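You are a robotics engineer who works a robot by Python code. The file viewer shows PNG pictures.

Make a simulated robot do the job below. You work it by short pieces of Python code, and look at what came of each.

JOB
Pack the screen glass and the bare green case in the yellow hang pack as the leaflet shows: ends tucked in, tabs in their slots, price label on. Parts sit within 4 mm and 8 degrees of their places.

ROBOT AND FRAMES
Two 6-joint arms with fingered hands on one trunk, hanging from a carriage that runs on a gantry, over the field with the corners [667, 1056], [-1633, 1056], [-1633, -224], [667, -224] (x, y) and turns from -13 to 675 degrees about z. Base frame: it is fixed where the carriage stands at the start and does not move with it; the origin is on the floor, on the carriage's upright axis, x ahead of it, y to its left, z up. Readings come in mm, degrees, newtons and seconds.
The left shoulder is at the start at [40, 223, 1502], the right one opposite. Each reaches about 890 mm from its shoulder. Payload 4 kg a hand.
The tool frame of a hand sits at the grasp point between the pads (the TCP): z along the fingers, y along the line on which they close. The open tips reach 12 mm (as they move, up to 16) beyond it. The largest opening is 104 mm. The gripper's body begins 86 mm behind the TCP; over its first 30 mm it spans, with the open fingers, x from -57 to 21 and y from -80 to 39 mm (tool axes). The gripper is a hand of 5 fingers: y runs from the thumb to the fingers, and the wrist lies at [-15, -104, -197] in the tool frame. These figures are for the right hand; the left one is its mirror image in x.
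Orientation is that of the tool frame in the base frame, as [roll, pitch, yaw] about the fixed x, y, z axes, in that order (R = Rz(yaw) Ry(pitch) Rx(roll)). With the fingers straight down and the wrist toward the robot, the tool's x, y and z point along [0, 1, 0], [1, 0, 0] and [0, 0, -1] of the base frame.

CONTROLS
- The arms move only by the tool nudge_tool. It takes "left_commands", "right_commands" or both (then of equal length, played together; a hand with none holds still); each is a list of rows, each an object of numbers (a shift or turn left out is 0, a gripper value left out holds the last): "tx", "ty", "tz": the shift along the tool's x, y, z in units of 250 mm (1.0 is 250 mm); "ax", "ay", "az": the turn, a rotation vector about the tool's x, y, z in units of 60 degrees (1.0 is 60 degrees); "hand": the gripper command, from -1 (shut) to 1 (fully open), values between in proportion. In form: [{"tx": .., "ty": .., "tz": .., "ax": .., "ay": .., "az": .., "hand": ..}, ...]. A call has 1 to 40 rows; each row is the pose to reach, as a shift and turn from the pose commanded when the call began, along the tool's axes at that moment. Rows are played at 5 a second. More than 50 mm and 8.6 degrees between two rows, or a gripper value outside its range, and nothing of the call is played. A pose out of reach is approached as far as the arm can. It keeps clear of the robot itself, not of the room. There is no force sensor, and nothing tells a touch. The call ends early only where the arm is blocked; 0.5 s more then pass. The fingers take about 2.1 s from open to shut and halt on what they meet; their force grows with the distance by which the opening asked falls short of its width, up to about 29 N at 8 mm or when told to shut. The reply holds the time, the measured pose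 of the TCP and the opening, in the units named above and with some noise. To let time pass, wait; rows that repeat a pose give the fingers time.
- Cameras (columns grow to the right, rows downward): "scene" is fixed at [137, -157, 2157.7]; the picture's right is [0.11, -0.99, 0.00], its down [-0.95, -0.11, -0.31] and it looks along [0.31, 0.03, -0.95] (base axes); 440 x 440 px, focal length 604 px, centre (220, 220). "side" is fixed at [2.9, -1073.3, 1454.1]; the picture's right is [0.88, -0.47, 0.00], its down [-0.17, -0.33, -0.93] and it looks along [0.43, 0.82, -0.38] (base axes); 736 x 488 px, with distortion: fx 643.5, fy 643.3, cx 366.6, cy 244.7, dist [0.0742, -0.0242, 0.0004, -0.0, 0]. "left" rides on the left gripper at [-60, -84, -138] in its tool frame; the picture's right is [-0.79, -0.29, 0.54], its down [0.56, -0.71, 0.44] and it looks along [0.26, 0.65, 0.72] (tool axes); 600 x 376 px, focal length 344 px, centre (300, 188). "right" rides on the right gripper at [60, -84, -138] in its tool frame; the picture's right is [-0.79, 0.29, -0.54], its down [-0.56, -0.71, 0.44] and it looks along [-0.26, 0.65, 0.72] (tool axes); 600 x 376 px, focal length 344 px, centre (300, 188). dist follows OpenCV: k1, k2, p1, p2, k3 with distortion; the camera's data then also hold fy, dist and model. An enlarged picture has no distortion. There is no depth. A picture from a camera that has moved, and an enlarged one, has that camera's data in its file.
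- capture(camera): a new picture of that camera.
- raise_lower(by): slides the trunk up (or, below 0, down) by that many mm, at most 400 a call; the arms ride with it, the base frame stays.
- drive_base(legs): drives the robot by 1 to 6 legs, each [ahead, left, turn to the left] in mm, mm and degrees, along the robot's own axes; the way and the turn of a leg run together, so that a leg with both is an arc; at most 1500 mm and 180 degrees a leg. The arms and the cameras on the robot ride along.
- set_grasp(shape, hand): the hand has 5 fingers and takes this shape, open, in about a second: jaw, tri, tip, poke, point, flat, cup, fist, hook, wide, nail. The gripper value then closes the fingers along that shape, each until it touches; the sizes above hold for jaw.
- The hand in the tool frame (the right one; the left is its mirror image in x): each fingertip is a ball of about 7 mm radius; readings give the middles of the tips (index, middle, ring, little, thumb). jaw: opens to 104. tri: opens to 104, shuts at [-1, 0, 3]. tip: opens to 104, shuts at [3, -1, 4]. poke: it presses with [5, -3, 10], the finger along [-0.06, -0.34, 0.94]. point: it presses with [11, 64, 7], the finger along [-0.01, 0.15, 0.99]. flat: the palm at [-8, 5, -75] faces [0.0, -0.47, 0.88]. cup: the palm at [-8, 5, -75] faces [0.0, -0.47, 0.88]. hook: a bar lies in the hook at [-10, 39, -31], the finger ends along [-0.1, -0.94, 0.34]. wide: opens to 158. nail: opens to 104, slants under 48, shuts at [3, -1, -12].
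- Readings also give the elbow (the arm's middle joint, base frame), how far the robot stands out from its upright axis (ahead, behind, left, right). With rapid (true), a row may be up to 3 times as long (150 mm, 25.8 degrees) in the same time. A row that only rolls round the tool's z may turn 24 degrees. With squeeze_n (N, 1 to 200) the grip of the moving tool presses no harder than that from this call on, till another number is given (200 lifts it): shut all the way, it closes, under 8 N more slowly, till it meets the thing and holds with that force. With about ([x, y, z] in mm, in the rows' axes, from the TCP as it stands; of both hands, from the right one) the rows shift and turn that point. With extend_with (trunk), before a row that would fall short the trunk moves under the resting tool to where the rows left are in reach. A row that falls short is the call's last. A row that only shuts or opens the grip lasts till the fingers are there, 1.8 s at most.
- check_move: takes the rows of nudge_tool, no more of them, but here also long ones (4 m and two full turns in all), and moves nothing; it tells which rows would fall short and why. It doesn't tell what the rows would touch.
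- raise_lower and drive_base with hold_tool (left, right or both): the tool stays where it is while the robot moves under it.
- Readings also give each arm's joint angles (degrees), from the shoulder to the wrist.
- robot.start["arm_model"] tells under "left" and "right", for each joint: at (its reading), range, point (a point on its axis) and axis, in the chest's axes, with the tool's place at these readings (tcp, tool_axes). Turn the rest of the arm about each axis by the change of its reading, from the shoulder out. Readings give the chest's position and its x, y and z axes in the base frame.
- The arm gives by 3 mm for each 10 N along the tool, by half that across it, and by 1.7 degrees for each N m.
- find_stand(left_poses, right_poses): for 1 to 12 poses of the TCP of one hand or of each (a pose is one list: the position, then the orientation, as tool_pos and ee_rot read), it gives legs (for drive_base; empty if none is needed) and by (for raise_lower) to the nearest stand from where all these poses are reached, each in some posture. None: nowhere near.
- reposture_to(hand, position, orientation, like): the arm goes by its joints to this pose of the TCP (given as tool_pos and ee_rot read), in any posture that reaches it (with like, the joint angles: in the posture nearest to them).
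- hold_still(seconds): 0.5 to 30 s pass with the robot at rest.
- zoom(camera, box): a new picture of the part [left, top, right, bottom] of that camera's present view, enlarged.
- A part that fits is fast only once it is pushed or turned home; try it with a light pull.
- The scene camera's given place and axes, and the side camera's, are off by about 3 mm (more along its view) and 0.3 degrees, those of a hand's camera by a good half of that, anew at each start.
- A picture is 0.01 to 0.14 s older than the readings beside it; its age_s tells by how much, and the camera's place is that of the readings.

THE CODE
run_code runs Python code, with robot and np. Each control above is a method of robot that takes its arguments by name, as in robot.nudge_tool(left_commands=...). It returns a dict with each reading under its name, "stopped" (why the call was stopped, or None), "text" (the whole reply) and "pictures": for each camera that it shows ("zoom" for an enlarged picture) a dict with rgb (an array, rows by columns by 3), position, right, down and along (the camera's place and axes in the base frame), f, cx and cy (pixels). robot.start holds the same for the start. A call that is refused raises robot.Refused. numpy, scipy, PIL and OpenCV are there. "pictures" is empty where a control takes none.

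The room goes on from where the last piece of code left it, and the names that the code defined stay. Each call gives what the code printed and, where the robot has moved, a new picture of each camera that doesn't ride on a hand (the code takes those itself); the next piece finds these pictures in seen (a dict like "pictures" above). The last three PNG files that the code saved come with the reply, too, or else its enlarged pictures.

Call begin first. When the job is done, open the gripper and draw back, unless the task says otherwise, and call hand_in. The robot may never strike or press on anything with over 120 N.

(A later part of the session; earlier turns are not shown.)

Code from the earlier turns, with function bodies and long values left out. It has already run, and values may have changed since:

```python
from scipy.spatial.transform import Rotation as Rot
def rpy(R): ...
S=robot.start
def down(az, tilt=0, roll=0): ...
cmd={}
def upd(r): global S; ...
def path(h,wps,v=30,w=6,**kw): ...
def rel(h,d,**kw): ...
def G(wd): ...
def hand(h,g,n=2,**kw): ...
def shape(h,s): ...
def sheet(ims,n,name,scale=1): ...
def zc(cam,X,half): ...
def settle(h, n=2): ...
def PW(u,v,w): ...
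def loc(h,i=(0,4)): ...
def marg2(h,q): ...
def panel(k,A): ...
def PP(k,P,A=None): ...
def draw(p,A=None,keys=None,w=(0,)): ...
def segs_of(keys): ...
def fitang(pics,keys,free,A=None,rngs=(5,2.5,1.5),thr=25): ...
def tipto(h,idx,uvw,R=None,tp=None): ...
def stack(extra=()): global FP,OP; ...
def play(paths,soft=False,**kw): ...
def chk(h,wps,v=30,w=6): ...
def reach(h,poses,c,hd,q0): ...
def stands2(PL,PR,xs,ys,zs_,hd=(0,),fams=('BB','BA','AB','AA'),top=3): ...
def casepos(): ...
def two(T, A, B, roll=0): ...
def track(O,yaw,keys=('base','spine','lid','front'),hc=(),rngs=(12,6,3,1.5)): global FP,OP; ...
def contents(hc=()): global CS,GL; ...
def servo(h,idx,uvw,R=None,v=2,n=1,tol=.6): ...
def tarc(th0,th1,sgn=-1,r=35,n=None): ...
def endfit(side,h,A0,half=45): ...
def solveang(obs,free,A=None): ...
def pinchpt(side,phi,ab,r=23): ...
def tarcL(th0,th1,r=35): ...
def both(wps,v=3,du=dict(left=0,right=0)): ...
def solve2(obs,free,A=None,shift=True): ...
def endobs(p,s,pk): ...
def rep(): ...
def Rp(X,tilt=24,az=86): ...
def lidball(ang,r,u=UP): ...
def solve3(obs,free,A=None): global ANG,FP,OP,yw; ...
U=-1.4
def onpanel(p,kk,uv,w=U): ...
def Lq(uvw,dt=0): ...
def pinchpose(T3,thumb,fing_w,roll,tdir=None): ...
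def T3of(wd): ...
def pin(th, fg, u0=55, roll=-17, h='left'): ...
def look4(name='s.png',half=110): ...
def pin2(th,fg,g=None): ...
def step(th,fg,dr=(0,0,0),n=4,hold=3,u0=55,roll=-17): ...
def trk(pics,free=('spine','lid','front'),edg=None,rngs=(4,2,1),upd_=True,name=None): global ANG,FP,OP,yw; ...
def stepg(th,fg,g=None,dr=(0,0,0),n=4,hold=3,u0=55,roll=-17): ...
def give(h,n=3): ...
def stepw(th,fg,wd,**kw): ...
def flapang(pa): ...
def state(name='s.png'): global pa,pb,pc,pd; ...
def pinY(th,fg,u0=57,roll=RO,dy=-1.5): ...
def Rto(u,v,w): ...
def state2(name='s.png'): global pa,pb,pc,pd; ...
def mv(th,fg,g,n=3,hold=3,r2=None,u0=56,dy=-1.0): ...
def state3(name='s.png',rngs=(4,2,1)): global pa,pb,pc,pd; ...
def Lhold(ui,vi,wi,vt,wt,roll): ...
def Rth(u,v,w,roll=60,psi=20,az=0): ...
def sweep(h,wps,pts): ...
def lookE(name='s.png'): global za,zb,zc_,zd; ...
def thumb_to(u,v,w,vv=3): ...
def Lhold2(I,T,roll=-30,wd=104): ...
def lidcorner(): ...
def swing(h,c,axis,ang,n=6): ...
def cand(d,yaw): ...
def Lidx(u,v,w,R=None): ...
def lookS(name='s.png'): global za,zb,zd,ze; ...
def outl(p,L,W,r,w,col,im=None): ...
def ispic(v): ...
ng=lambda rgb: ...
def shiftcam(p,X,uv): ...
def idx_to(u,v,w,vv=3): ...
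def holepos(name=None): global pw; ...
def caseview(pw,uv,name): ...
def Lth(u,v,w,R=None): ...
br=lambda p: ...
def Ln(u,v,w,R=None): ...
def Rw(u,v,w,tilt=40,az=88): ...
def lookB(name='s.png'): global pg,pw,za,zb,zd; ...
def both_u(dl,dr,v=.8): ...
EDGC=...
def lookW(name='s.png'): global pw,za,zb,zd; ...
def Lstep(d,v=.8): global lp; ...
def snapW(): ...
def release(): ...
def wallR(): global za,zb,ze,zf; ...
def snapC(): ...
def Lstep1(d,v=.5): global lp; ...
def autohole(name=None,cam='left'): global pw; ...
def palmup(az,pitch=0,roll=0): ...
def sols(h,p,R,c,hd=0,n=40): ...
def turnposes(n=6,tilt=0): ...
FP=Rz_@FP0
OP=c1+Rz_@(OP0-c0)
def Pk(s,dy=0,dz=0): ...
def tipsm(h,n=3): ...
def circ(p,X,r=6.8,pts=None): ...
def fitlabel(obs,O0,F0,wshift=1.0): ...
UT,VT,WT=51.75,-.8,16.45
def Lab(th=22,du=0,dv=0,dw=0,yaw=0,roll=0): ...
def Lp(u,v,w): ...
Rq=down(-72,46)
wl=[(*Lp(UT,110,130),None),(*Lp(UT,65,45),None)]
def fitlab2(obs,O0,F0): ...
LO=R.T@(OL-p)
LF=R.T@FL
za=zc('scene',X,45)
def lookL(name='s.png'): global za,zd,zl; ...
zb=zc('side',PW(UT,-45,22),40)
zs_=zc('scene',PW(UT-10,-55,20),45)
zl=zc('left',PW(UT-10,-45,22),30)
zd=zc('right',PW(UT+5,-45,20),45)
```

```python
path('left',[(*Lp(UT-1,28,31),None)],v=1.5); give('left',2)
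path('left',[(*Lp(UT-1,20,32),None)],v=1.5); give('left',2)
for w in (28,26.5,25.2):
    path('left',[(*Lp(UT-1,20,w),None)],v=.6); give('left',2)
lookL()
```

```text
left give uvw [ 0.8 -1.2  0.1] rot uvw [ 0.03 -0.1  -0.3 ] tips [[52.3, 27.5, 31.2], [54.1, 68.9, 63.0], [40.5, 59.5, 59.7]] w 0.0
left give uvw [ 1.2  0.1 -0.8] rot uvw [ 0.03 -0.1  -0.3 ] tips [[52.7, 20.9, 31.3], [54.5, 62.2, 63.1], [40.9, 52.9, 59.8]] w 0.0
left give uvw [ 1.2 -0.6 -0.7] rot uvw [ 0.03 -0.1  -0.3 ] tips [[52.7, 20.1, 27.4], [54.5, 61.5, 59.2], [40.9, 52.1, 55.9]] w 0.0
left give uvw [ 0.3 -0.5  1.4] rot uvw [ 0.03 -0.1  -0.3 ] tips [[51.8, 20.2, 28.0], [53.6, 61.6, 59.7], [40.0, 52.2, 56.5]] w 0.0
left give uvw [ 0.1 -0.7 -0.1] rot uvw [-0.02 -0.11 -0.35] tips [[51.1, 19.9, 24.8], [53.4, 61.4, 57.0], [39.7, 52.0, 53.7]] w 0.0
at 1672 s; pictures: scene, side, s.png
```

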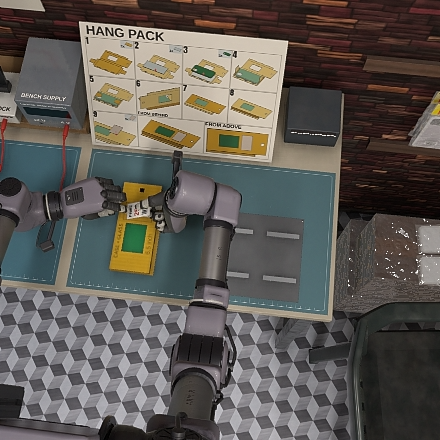

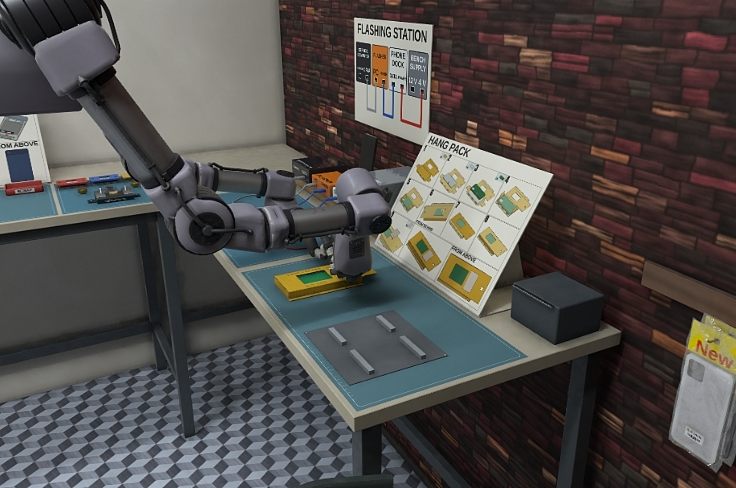

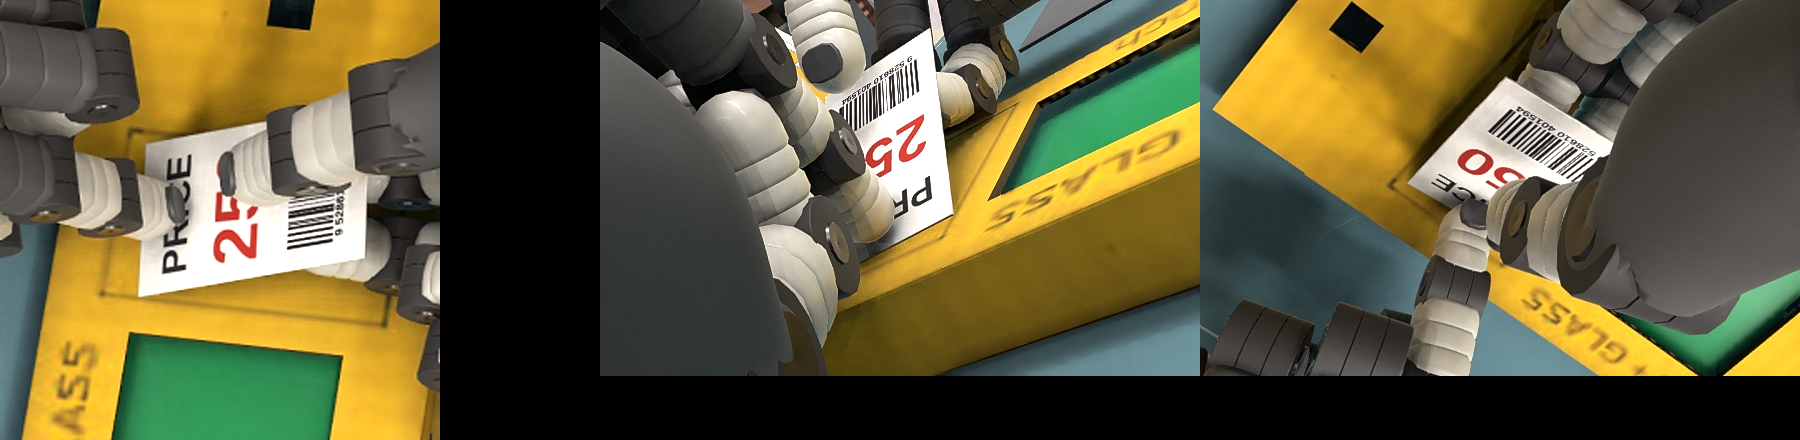

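```python
settle('right',2)
path('left',[(*Lp(UT-1,20,24.5),None)],v=.4); give('left',1)
rel('right',FP@np.array([2.5,-4.,0]),v=.6); give('right',2); give('left',1)
lookL()
```

```text
left give uvw [ 0.6 -1.4  0. ] rot uvw [-0.   0.  -0.3] tips [[50.3, 19.6, 24.4], [53.9, 60.7, 56.4], [40.3, 51.3, 53.1]] w 0.0
right give uvw [-3.4  2.8 -1.9] rot uvw [ 0.29  0.16 -0.03] tips [[62.3, -22.4, 29.0], [45.4, -23.3, 29.3], [53.4, -10.2, 50.0]] w 11.3
left give uvw [ 0.3 -1.  -0.1] rot uvw [-0.   0.  -0.3] tips [[50.0, 20.0, 24.3], [53.6, 61.1, 56.3], [40.0, 51.7, 53.0]] w 0.0
at 1678 s; pictures: scene, side, s.png
```

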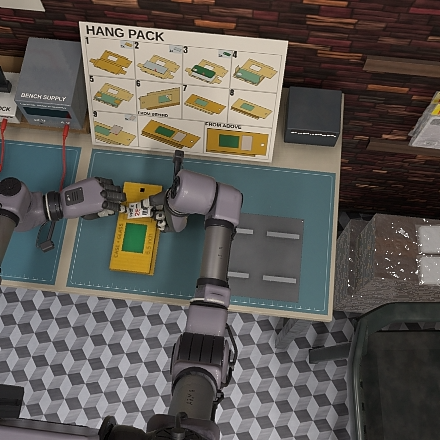

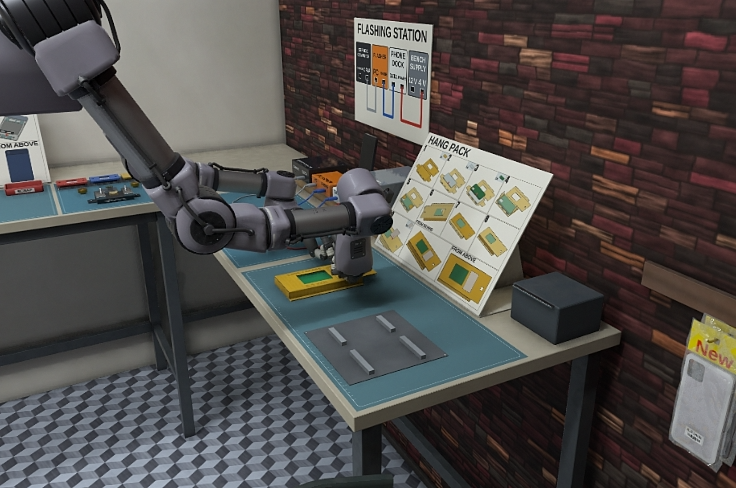

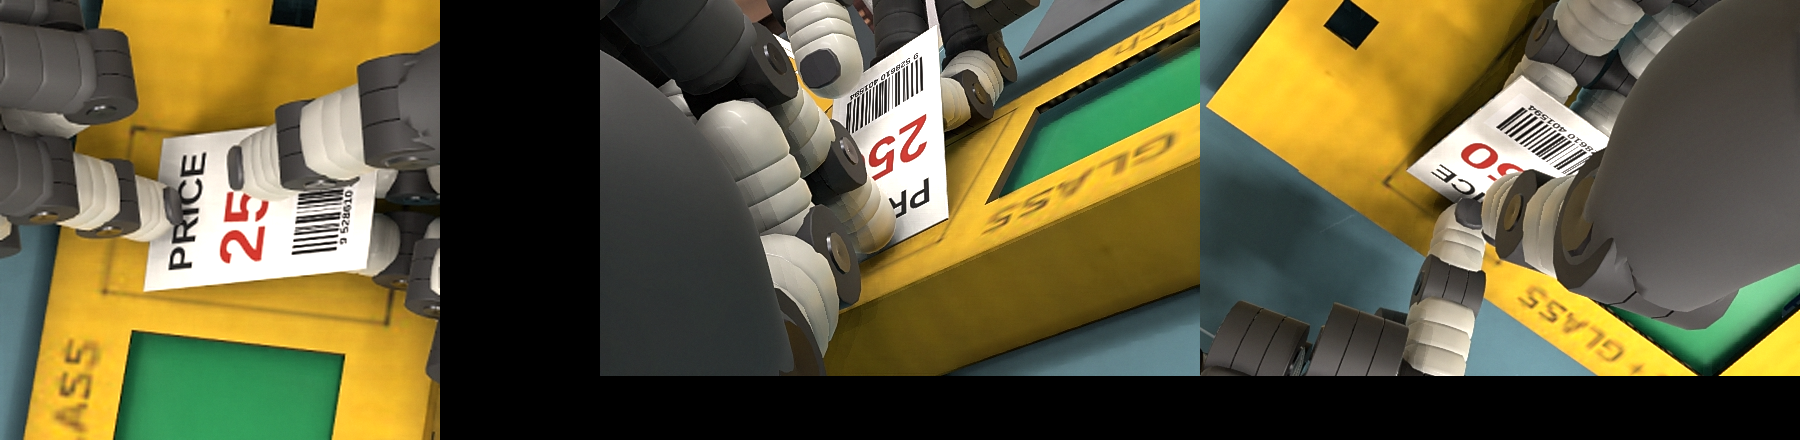

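```python
path('left',[(*Lp(UT-1,24,32),None),(*Lp(UT-1,50,42),None)],v=2)
hand('right',-1,8,squeeze_n=5); give('right',2)
lookL()
```

```text
right give uvw [-2.5 -1.7 -4.1] rot uvw [0.3  0.01 0.12] tips [[61.9, -23.7, 32.1], [45.1, -23.3, 32.3], [55.1, -18.0, 41.3]] w 0.0
at 1685 s; pictures: scene, side, s.png
```

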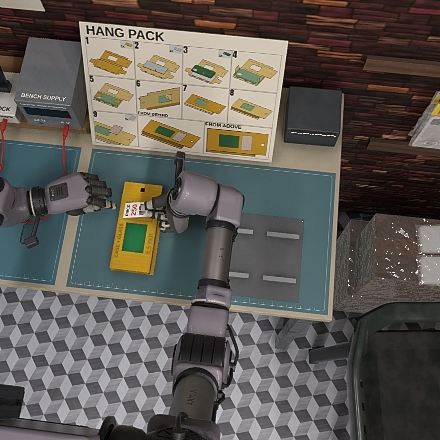

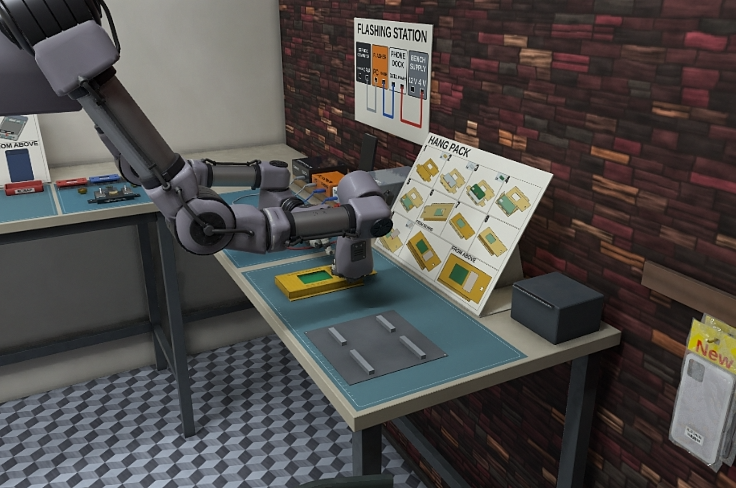

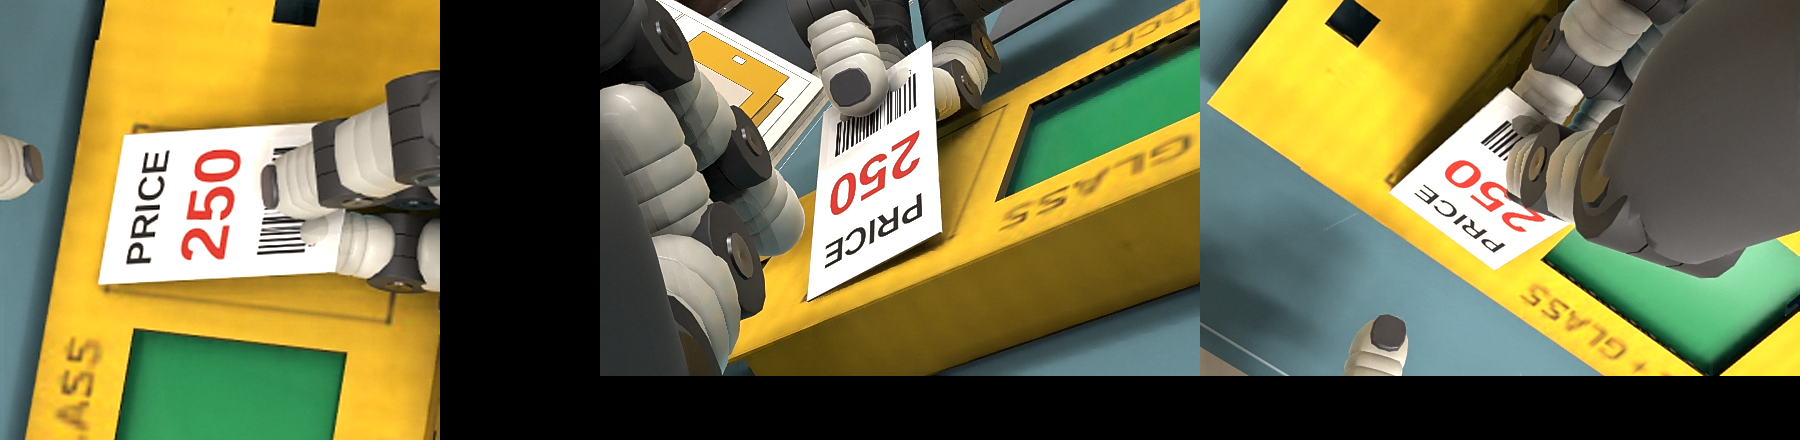

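```python
rel('right',[0,0,8],v=1.5); settle('right',3); give('right',1)
path('left',[(*Lp(UT-1,100,90),None)],v=12)
shape('left','point'); upd(robot.hold_still(seconds=1)); TQ=np.array(S['left_fingertips']); print(TQ)
za=zc('scene',PW(15,0,12),125); zb=zc('side',PW(15,0,10),115); trk([za,zb],free=(),edg=EDGC)
FR=PP('lid',[[32.3,70.8,U],[71.2,70.8,U],[71.2,134,U],[32.3,134,U]])
def Lp(u,v,w): return PW(u,v,w)-Rq@TQ[0],Rq
for az in (-90,-80,-70):
    for tilt in (25,30,35):
        Rq=down(az,tilt); print(az,tilt,((TQ-TQ[0])@Rq.T@FP)[[1,3,4]].round(0).tolist(),end=' ')
        chk('left',[(*Lp(UT,70,70),None),(*Lp(UT,28,20),None),(*Lp(UT,-20,20),None)])
lookL()
```

```text
right give uvw [ 0. -0.  0.] rot uvw [-0.  0. -0.] tips [[60.7, -22.2, 39.3], [43.9, -21.8, 39.5], [53.9, -16.5, 48.5]] w 0.0
[[-11.9  63.1   0.5]
 [  9.6  -7.3 -56.8]
 [ 26.6 -10.6 -63.1]
 [ 41.9 -11.1 -67.4]
 [-18.6  30.6 -27.3]]
[493.   81.7 863.4] -0.2 {} n 235 med 0.11
-90 25 [[21.0, 88.0, 22.0], [53.0, 96.0, 30.0], [-7.0, 41.0, 11.0]] left margin 4.8 end q [  42.   -6.    0.   26.   61.  -74. -107.]
-90 30 [[21.0, 90.0, 14.0], [53.0, 98.0, 22.0], [-7.0, 42.0, 8.0]] ik fails at 6 [556.77 178.38 868.95] [  44.73    0.62    0.     20.96   69.27  -80.78 -112.62]
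-90 35 [[21.0, 91.0, 7.0], [53.0, 100.0, 13.0], [-7.0, 43.0, 4.0]] ik fails at 4 [556.82 189.46 880.95] [  49.04    2.86    0.     11.68   75.    -83.39 -118.71]
-80 25 [[6.0, 90.0, 22.0], [36.0, 104.0, 30.0], [-14.0, 39.0, 11.0]] left margin 3.7 end q [ 26.  -7.   0.  55.  57. -73. -91.]
-80 30 [[5.0, 92.0, 14.0], [36.0, 106.0, 22.0], [-14.0, 40.0, 8.0]] left margin 5.5 end q [ 28.  -5.   0.  48.  65. -72. -97.]
-80 35 [[5.0, 93.0, 7.0], [35.0, 108.0, 13.0], [-14.0, 41.0, 4.0]] left margin 7.2 end q [  32.   -4.    0.   37.   74.  -71. -107.]
-70 25 [[-10.0, 90.0, 22.0], [17.0, 109.0, 30.0], [-21.0, 36.0, 11.0]] left margin 1.9 end q [ 16.  -9.   0.  69.  53. -67. -83.]
-70 30 [[-11.0, 92.0, 14.0], [17.0, 111.0, 22.0], [-21.0, 37.0, 8.0]] left margin 3.9 end q [ 17.  -7.   0.  64.  61. -65. -88.]
-70 35 [[-11.0, 92.0, 7.0], [16.0, 112.0, 13.0], [-21.0, 38.0, 4.0]] left margin 5.7 end q [ 19.  -5.   0.  59.  71. -64. -95.]
at 1694 s; pictures: scene, side, s.png
```

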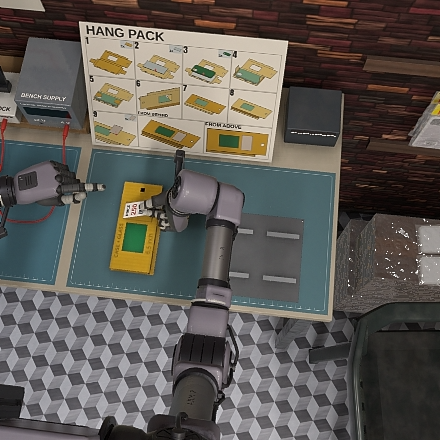

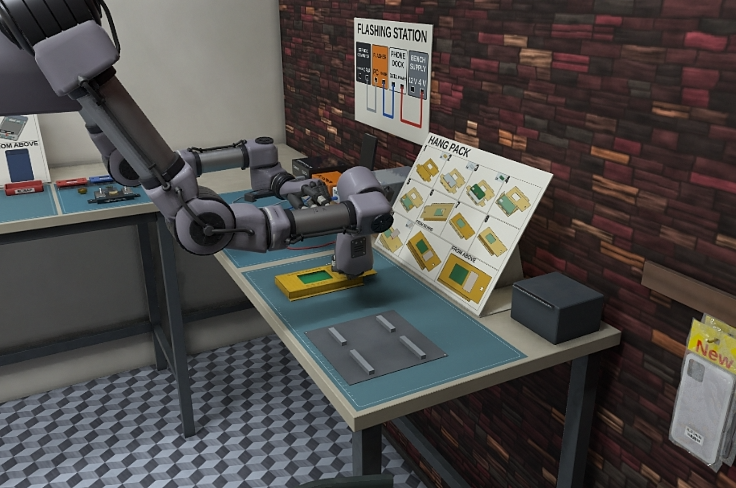

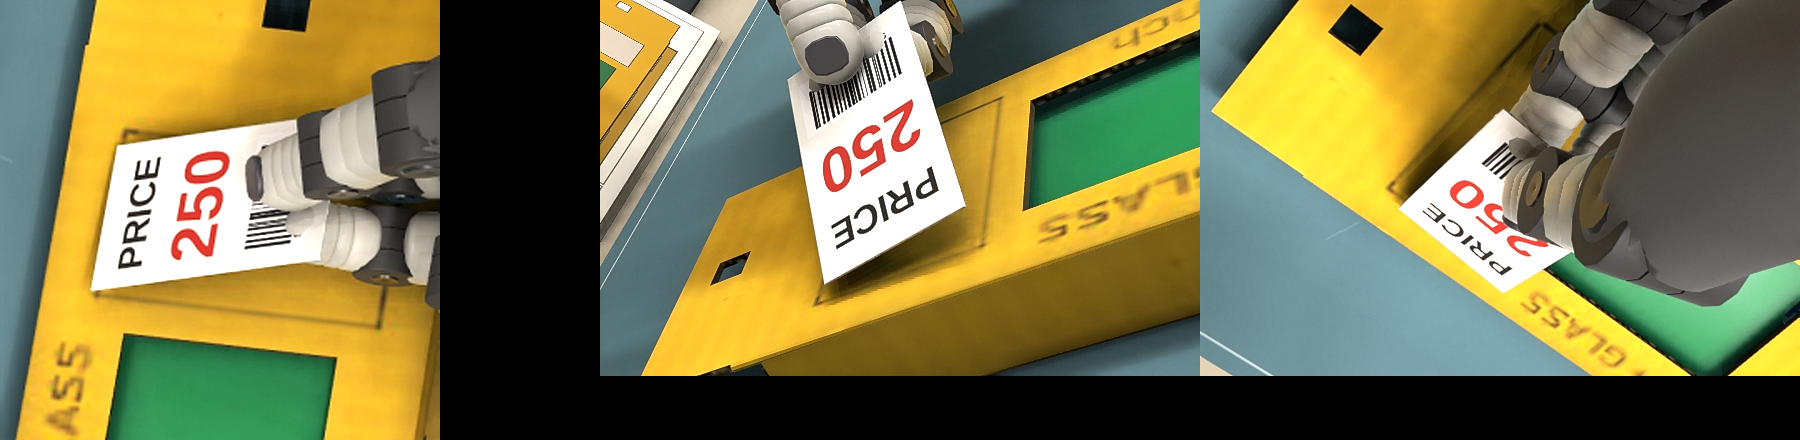

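```python
p,R=cmd['right']
OL,FL=fitlab2([(za,[0,1,3,4,5,7],[[92,290],[118,146],[321,261],[97,297],[126,131],[379,327]]),(zl,[0,1,3,2,4,5,7],[[365,207],[226,284],[304,2],[187,78],[385,245],[217,303],[401,99]]),(zd,[0,1,2,5,6],[[307,292],[200,208],[303,109],[189,188],[341,27]])],p+R@LO,R@LF)
LO=R.T@(OL-p); LF=R.T@FL; print(LO)
T=np.array(S['right_fingertips'])[[0,1,4]]; print('tips in label',((T-LO)@LF).round(1))
for th in (24,27,30): 
    pp,RR=Lab(th); print(th,rpy(RR).round(1),((T@RR.T+pp-OP)@FP).round(1).tolist(),end=' '); chk('right',[(pp+[0,0,8],RR,None),(pp,RR,None),(pp+[0,-30,0],RR,None)])
```

```text
res 2.8 shifts [-0.1  0.6 -0.5 -0.9  0.2  0.1  0.1  1.3  2.2]
[[ 30.8  30.1  24.9]
 [ 66.5  31.   20.5]
 [ 71.1 -22.3  46.9]
 [ 35.3 -23.2  51.4]]
far edge off [-3.1  1.5  6.3] yaw 1.4 roll 7.1 tilt 26.3
[-1.18 -4.28 25.93]
tips in label [[  7.3 -23.4  -6.9]
 [ -9.3 -23.8  -6.6]
 [ -0.9 -23.    4.8]]
24 [-118.9  -10.6    0.8] [[59.1, -22.4, 31.8], [42.4, -22.6, 32.2], [50.9, -17.3, 42.3]] right margin 8.5 end q [  17.    5.    0.   70. -150.   79.  -98.]
27 [-121.9  -10.6    1.3] [[59.1, -21.6, 34.5], [42.4, -21.7, 34.9], [50.9, -15.9, 44.7]] right margin 6.2 end q [  17.    4.    0.   73. -154.   81.  -97.]
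30 [-125.   -10.5    1.9] [[59.1, -20.5, 37.1], [42.4, -20.7, 37.6], [50.9, -14.3, 47.0]] right margin 1.8 end q [  17.    3.    0.   75. -158.   83.  -96.]
at 1694 s; pictures: none, as the robot has not moved
```

```python
TH=28
pp,RR=Lab(TH); print(((np.array([[-45,41,-50],[-10,40,-35],[8,40,-35],[-10,26,-14]])@RR.T+pp-OP)@FP).round(1))
path('right',[(*Lab(TH,0,0,7),None)],v=1.5,w=1); path('right',[(*Lab(TH,0,0,3.5),None)],v=1,w=1); give('right',1)
Rq=down(-79,27)
wl=[(*Lp(UT,75,70),None),(*Lp(UT,45,45),None)]
assert chk('left',wl+[(*Lp(UT,15,22),None),(*Lp(UT,-20,22),None)])
path('left',wl,v=10); give('left',2)
lookL()
```

```text
[[ 10.8 -86.9  25.7]
 [ 46.1 -72.7  24.9]
 [ 63.8 -72.2  28.2]
 [ 45.3 -47.5  25.2]]
Traceback (most recent call last):
  File "code289", line 3, in <module>
    path('right',[(*Lab(TH,0,0,7),None)],v=1.5,w=1); path('right',[(*Lab(TH,0,0,3.5),None)],v=1,w=1); give('right',1)
                                                                                                      ~~~~^^^^^^^^^^^
  File "code133", line 3, in give
    p,R=meanpose(h,n); e=(p-cmd[h][0])@FP; r=np.degrees(Rot.from_matrix(R@cmd[h][1].T).as_rotvec())@FP
        ~~~~~~~~^^^^^
  File "code12", line 9, in meanpose
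    r=upd(robot.hold_still(seconds=.5)); p,R=meas(h); ps.append(p); qs.append(R)
                                             ~~~~^^^
  File "code6", line 52, in meas
    r=r or S; return np.array(r[h+'_tool_pos']),RR(r[h+'_ee_rot'])
                                                ~~^^^^^^^^^^^^^^^^
TypeError: 'numpy.ndarray' object is not callable
at 1697 s; pictures: scene, side
```

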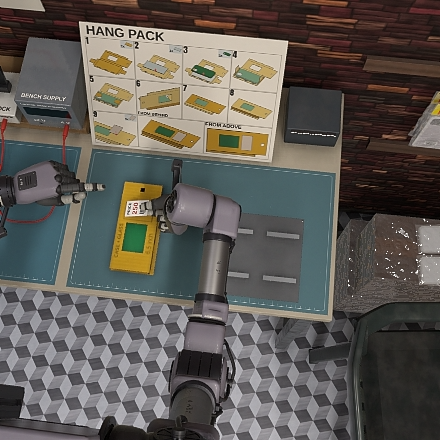

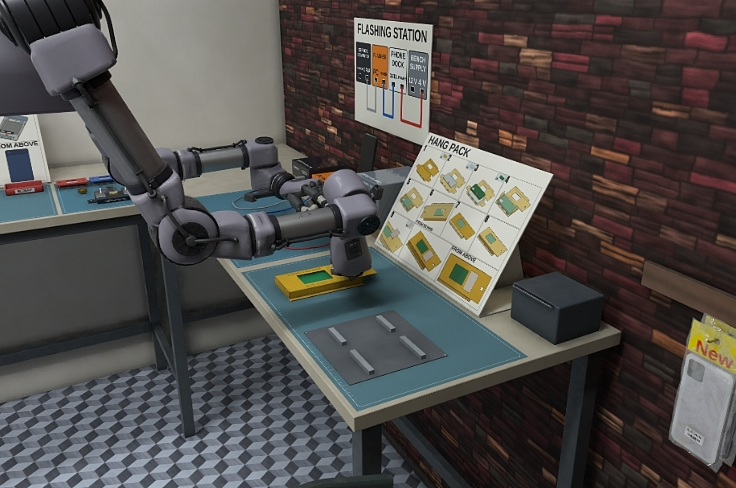

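```python
def RR(r): return Rot.from_euler('xyz',r,degrees=True).as_matrix()
give('right',1)
Rq=down(-79,27)
wl=[(*Lp(UT,75,70),None),(*Lp(UT,45,45),None)]
assert chk('left',wl+[(*Lp(UT,15,22),None),(*Lp(UT,-20,22),None)])
path('left',wl,v=10); give('left',2)
lookL()
```

```text
right give uvw [ 3.  -1.2  0.9] rot uvw [ 0.03 -0.37  0.  ] tips [[62.1, -22.4, 39.8], [45.8, -23.1, 38.2], [54.0, -17.3, 49.2]] w 0.0
left margin 4.3 end q [ 25.  -7.   0.  55.  59. -72. -92.]
left give uvw [ 0.  -0.2 -1. ] rot uvw [ 0.06  0.22 -0.2 ] tips [[51.7, 44.8, 43.9], [55.9, 136.0, 63.1], [37.2, 84.3, 54.0]] w 0.0
at 1701 s; pictures: scene, side, s.png
```

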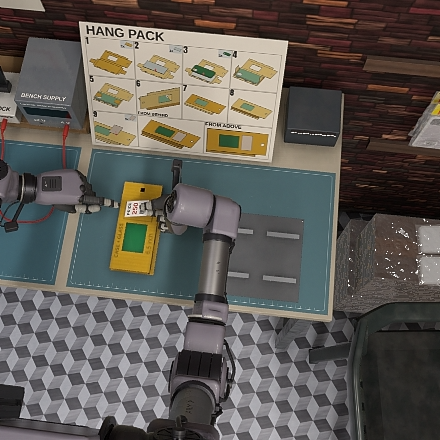

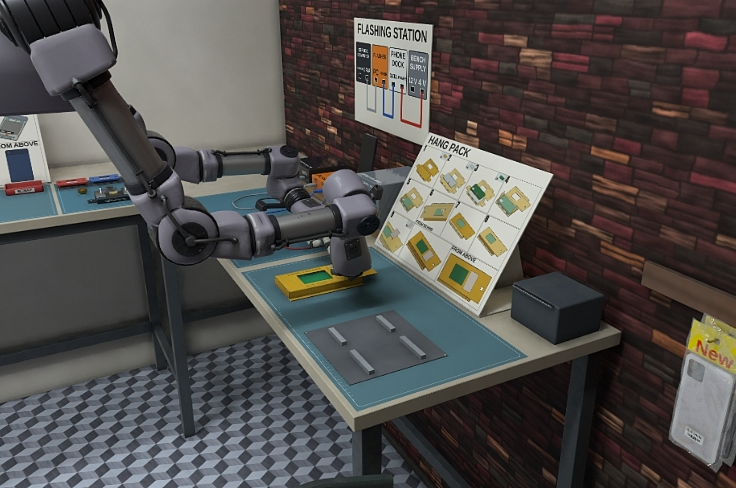

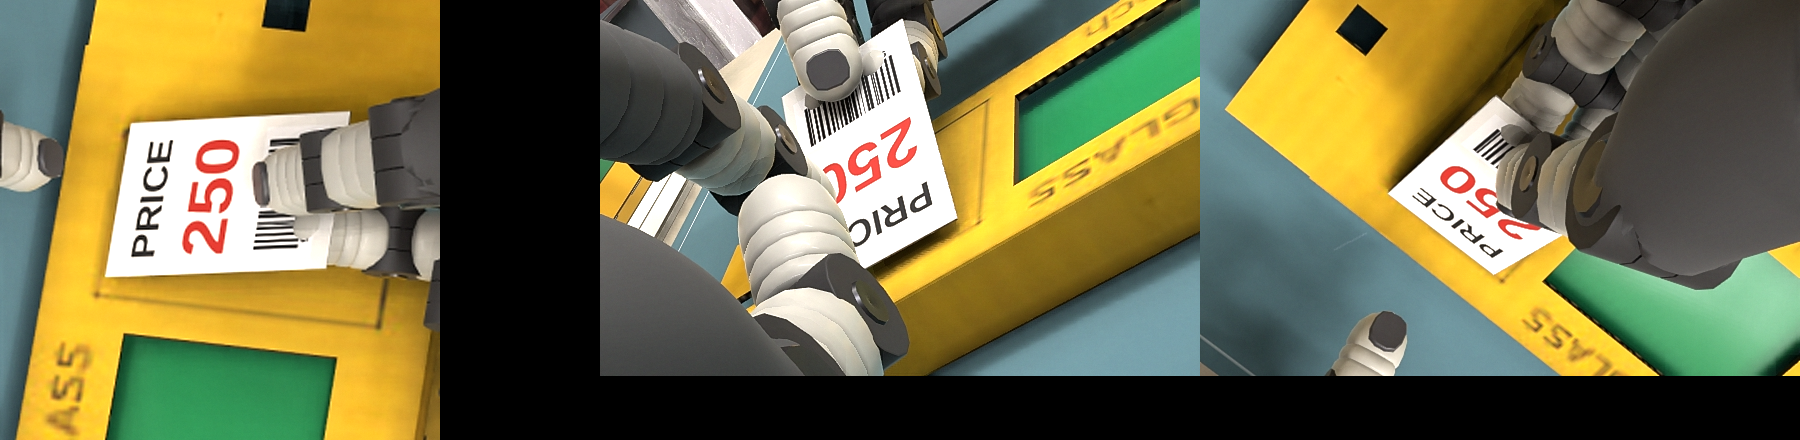

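```python
p,R=cmd['right']
OL,FL=fitlab2([(za,[0,1,3,2,4,7],[[106,276],[131,123],[327,268],[350,111],[97,297],[379,327]]),(zl,[0,3,4,7],[[358,218],[305,20],[381,222],[388,100]]),(zd,[0,1,2,4],[[295,275],[188,194],[295,97],[303,283]])],p+R@LO,R@LF)
LO=R.T@(OL-p); LF=R.T@FL
path('right',[(*Lab(TH,0,0.3,1.5),None)],v=.7,w=.5); give('right',1)
lookL()
```

```text
res 1.4 shifts [-0.2  0.6 -0.3 -0.8 -0.4  0.4  0.3  0.9  1. ]
[[ 36.3  29.   18.9]
 [ 72.2  29.1  20.4]
 [ 71.2 -23.9  47.9]
 [ 35.3 -24.   46.4]]
far edge off [ 2.5 -0.   3.2] yaw 0.2 roll -2.4 tilt 27.5
right give uvw [ 1.1 -0.   1.6] rot uvw [ 0.14 -0.38  0.12] tips [[58.4, -20.8, 39.0], [42.0, -21.5, 38.0], [50.7, -15.6, 48.7]] w 0.0
at 1703 s; pictures: scene, side, s.png
```

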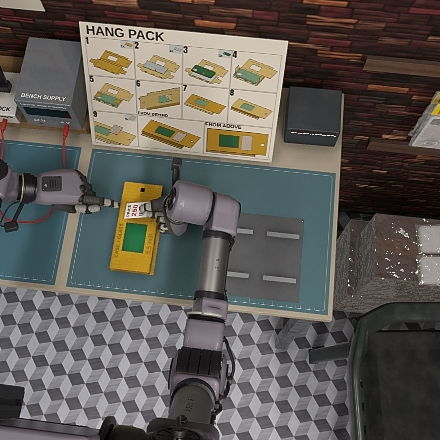

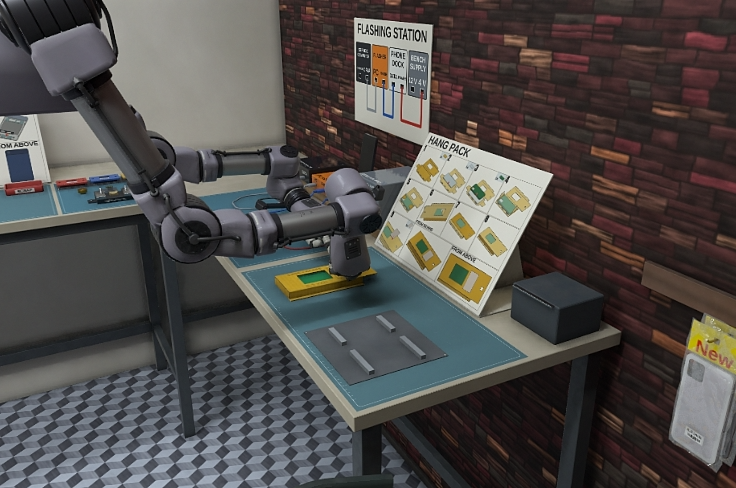

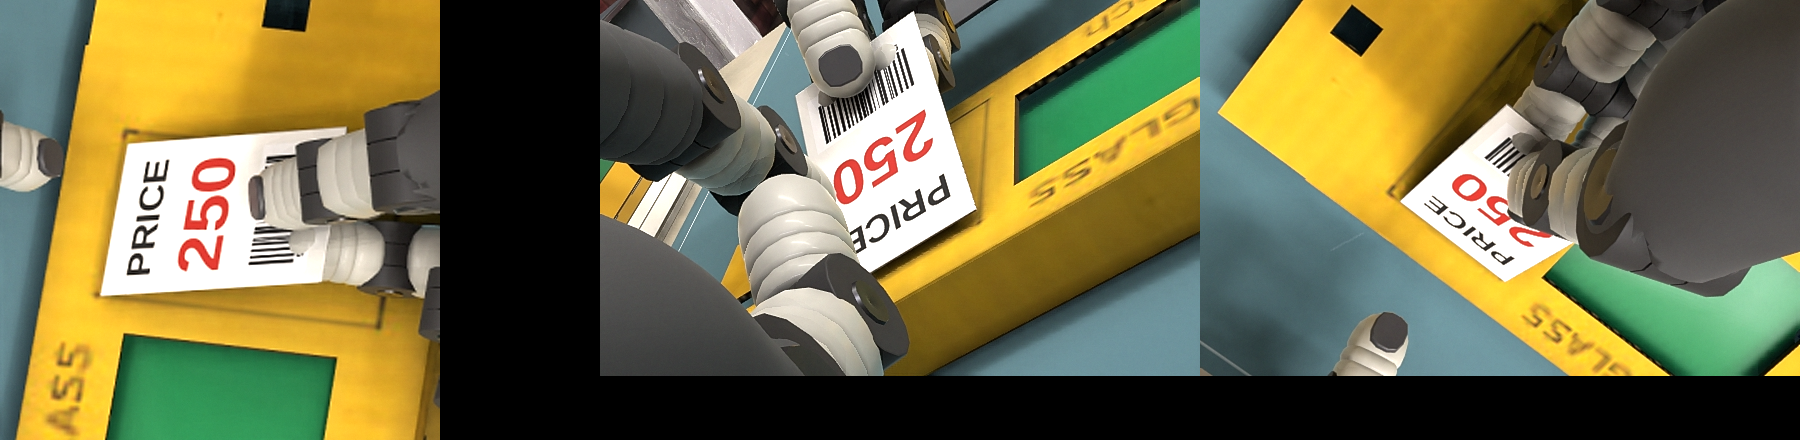

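```python
path('right',[(*Lab(TH,.6,0.3,-.5),None)],v=.4,w=.5); give('right',1)
path('left',[(*Lp(UT,20,36),None)],v=3); give('left',2)
lookL()
```

```text
right give uvw [ 2.1 -0.1  0.2] rot uvw [ 0.14 -0.38  0.12] tips [[60.0, -20.8, 35.6], [43.6, -21.6, 34.6], [52.3, -15.6, 45.3]] w 0.0
left give uvw [ 0.1 -2.4  1.3] rot uvw [ 0.06  0.22 -0.2 ] tips [[51.8, 17.6, 37.2], [56.0, 108.8, 56.4], [37.3, 57.1, 47.4]] w 0.0
at 1708 s; pictures: scene, side, s.png
```

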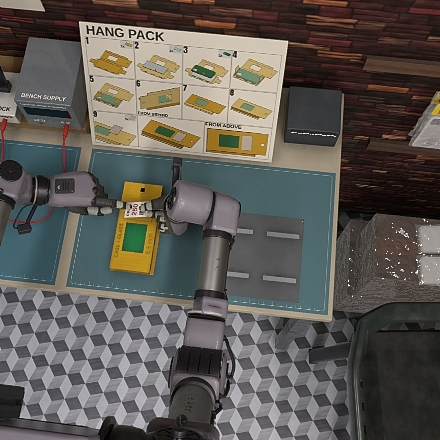

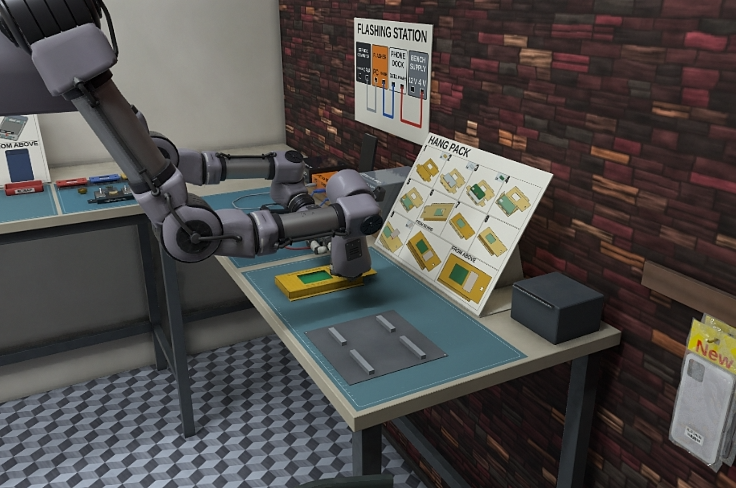

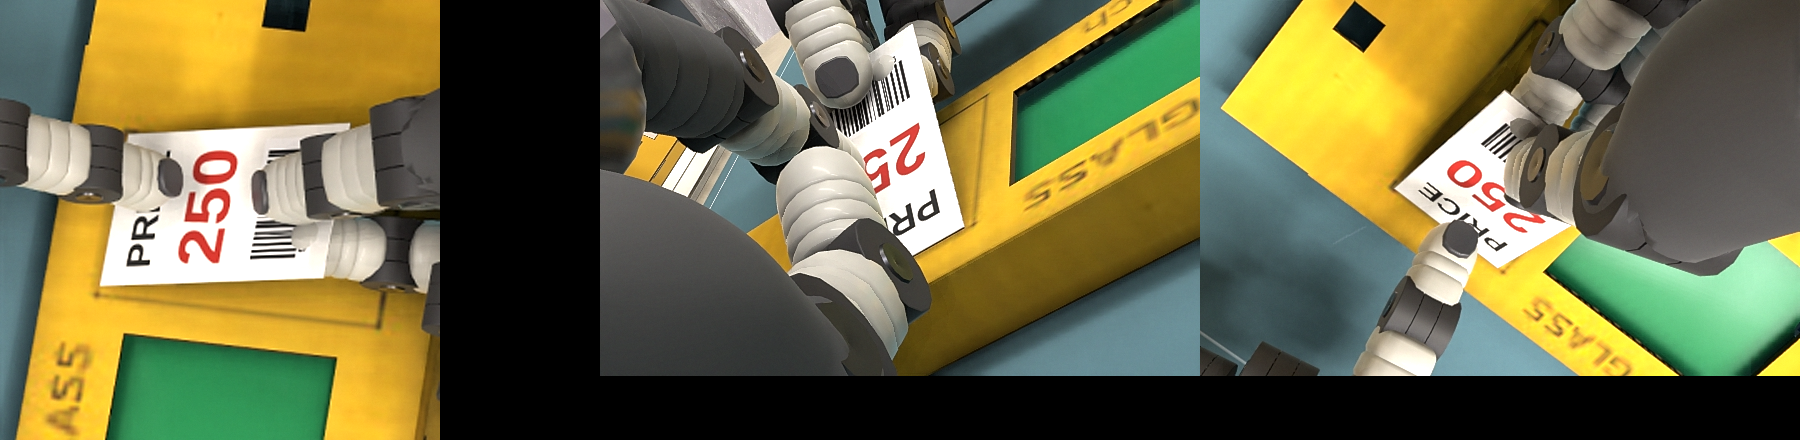

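```python
path('left',[(*Lp(UT,23.5,30),None)],v=1.5); give('left',2)
for w in (27,25.5,24.2):
    path('left',[(*Lp(UT,23.5,w),None)],v=.5); give('left',2)
lookL()
```

```text
left give uvw [ 1.3 -1.1  0.2] rot uvw [ 0.06  0.22 -0.2 ] tips [[53.0, 22.4, 30.1], [57.2, 113.6, 49.3], [38.5, 61.9, 40.3]] w 0.0
left give uvw [ 1.1  0.1 -0.5] rot uvw [ 0.06  0.22 -0.2 ] tips [[52.8, 23.6, 26.4], [57.0, 114.8, 45.6], [38.3, 63.1, 36.5]] w 0.0
left give uvw [ 0.4 -0.3  0.6] rot uvw [ 0.06  0.22 -0.2 ] tips [[52.0, 23.2, 26.0], [56.3, 114.4, 45.2], [37.6, 62.7, 36.2]] w 0.0
left give uvw [ 1.1  0.1 -0.4] rot uvw [ 0.06  0.22 -0.25] tips [[53.2, 23.7, 23.0], [57.0, 114.8, 42.9], [38.2, 63.1, 33.8]] w 0.1
at 1717 s; pictures: scene, side, s.png
```

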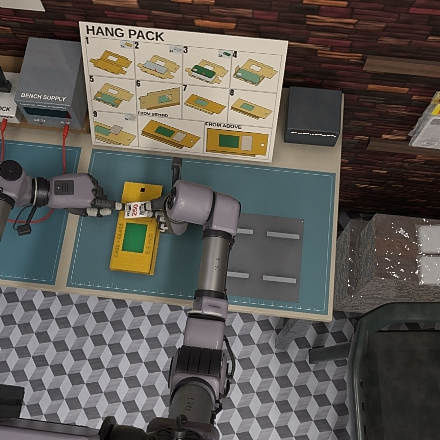

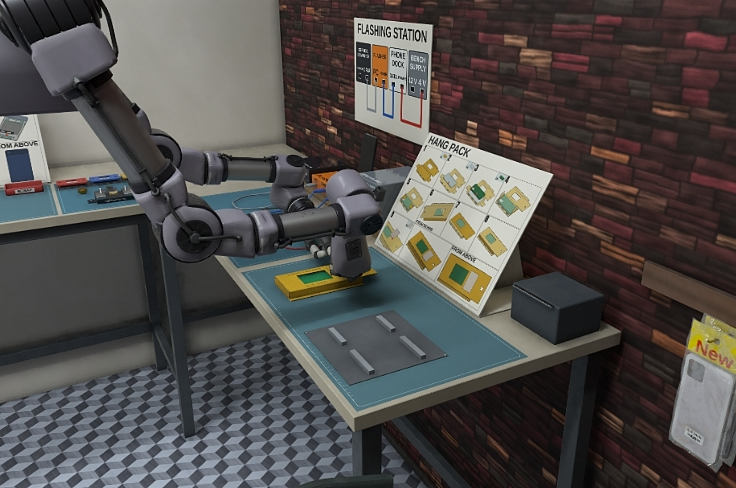

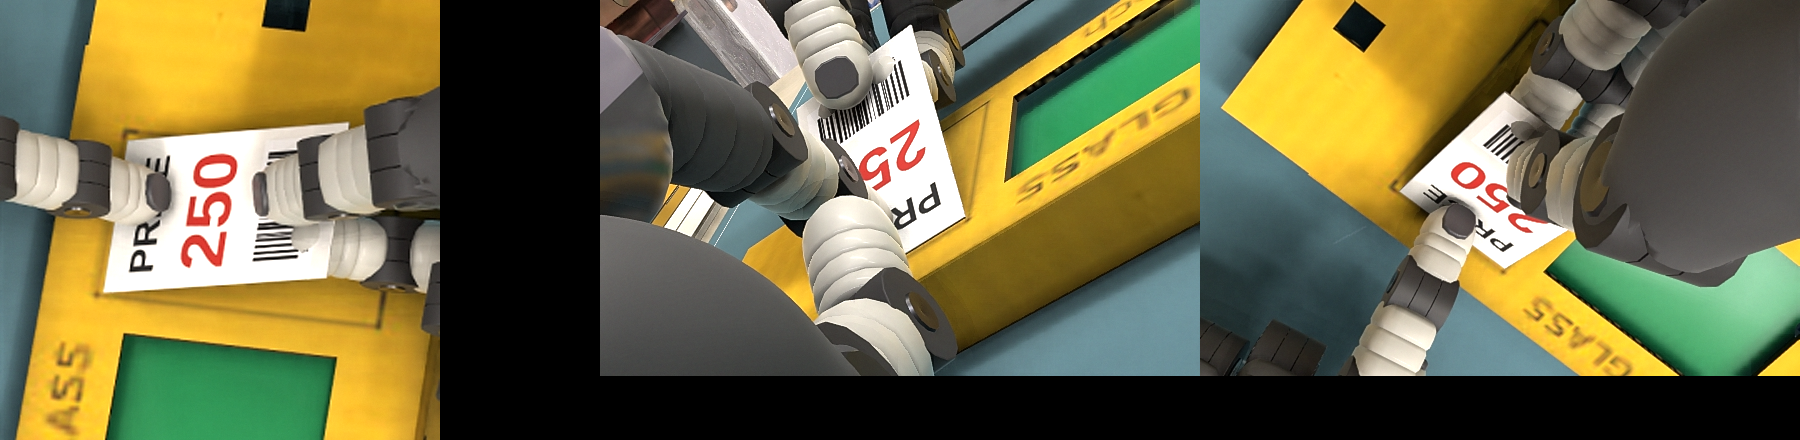

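```python
path('left',[(*Lp(UT,23.5,23.2),None)],v=.4); give('left',2)
hand('right',G(7),5); give('right',2); give('left',1)
lookL()
```

```text
left give uvw [1.3 0.9 0.8] rot uvw [-0.06  0.29 -0.3 ] tips [[53.5, 24.7, 23.4], [57.3, 115.6, 43.0], [38.5, 64.0, 34.1]] w 0.0
right give uvw [ 2.  -0.3  0.1] rot uvw [ 0.14 -0.38  0.12] tips [[60.6, -23.7, 30.6], [44.2, -22.2, 30.5], [51.6, -12.8, 48.4]] w 4.7
left give uvw [ 1.5 -0.6  0.5] rot uvw [-0.04  0.2  -0.2 ] tips [[53.8, 23.4, 24.9], [57.3, 114.2, 42.8], [38.6, 62.5, 33.8]] w 0.2
at 1722 s; pictures: scene, side, s.png
```

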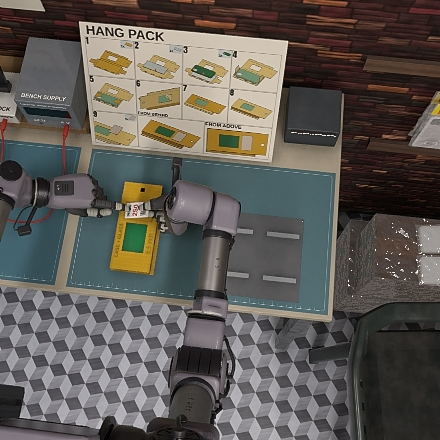

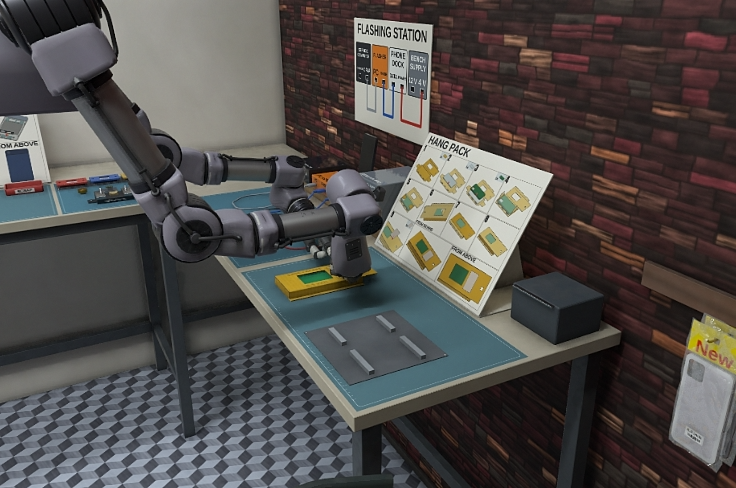

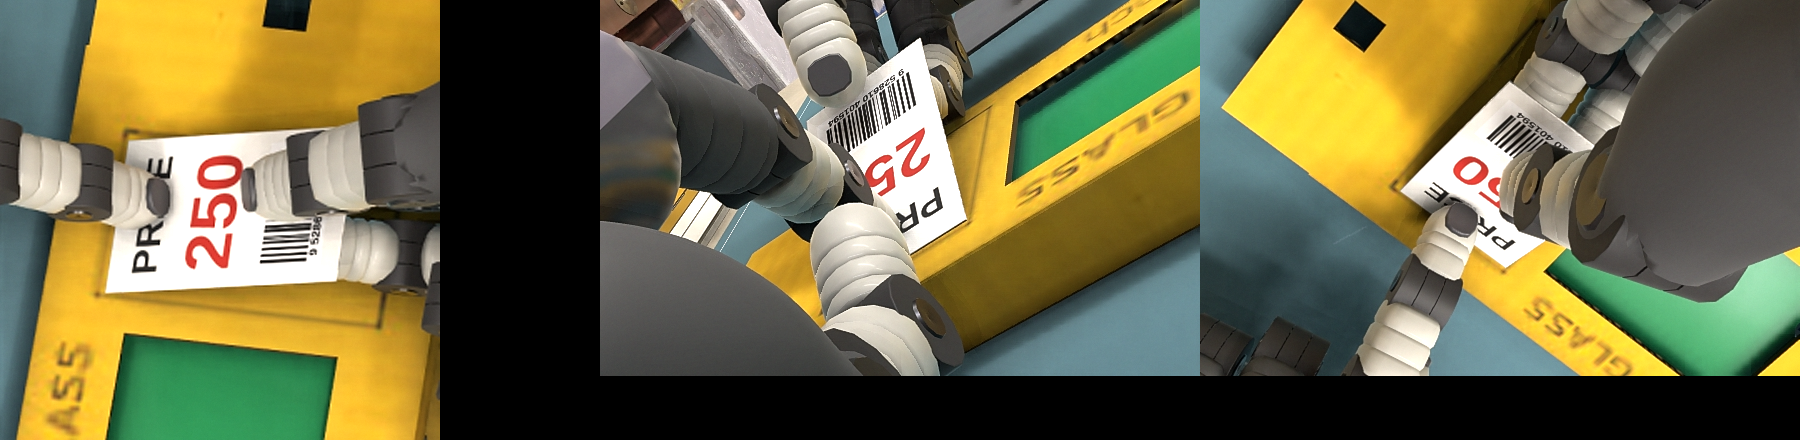

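```python
lw=23.2
def both_out(dv,dwl,dwr=0,n=5):
    global lw
    r=cmd['right']; L=[(*Lp(UT,23.5,lw+dwl*(k+1)/n),None) for k in range(n)]; Rr=[(r[0]+FP@np.array([0,-dv,dwr])*(k+1)/n,r[1],None) for k in range(n)]
    lw+=dwl; play({'left':L+L[-1:],'right':Rr+Rr[-1:]}); give('left',1); give('right',1)
both_out(4,-.8,.5,6)
lookL()
```

```text
left give uvw [1.8 0.7 1. ] rot uvw [-0.04  0.2  -0.2 ] tips [[54.1, 24.7, 24.6], [57.6, 115.5, 42.5], [38.9, 63.8, 33.5]] w 0.0
right give uvw [ 1.2 -0.1  0.8] rot uvw [ 0.14 -0.38  0.12] tips [[59.8, -27.5, 31.7], [43.7, -27.0, 31.6], [50.9, -16.6, 49.5]] w 4.7
at 1725 s; pictures: scene, side, s.png
```

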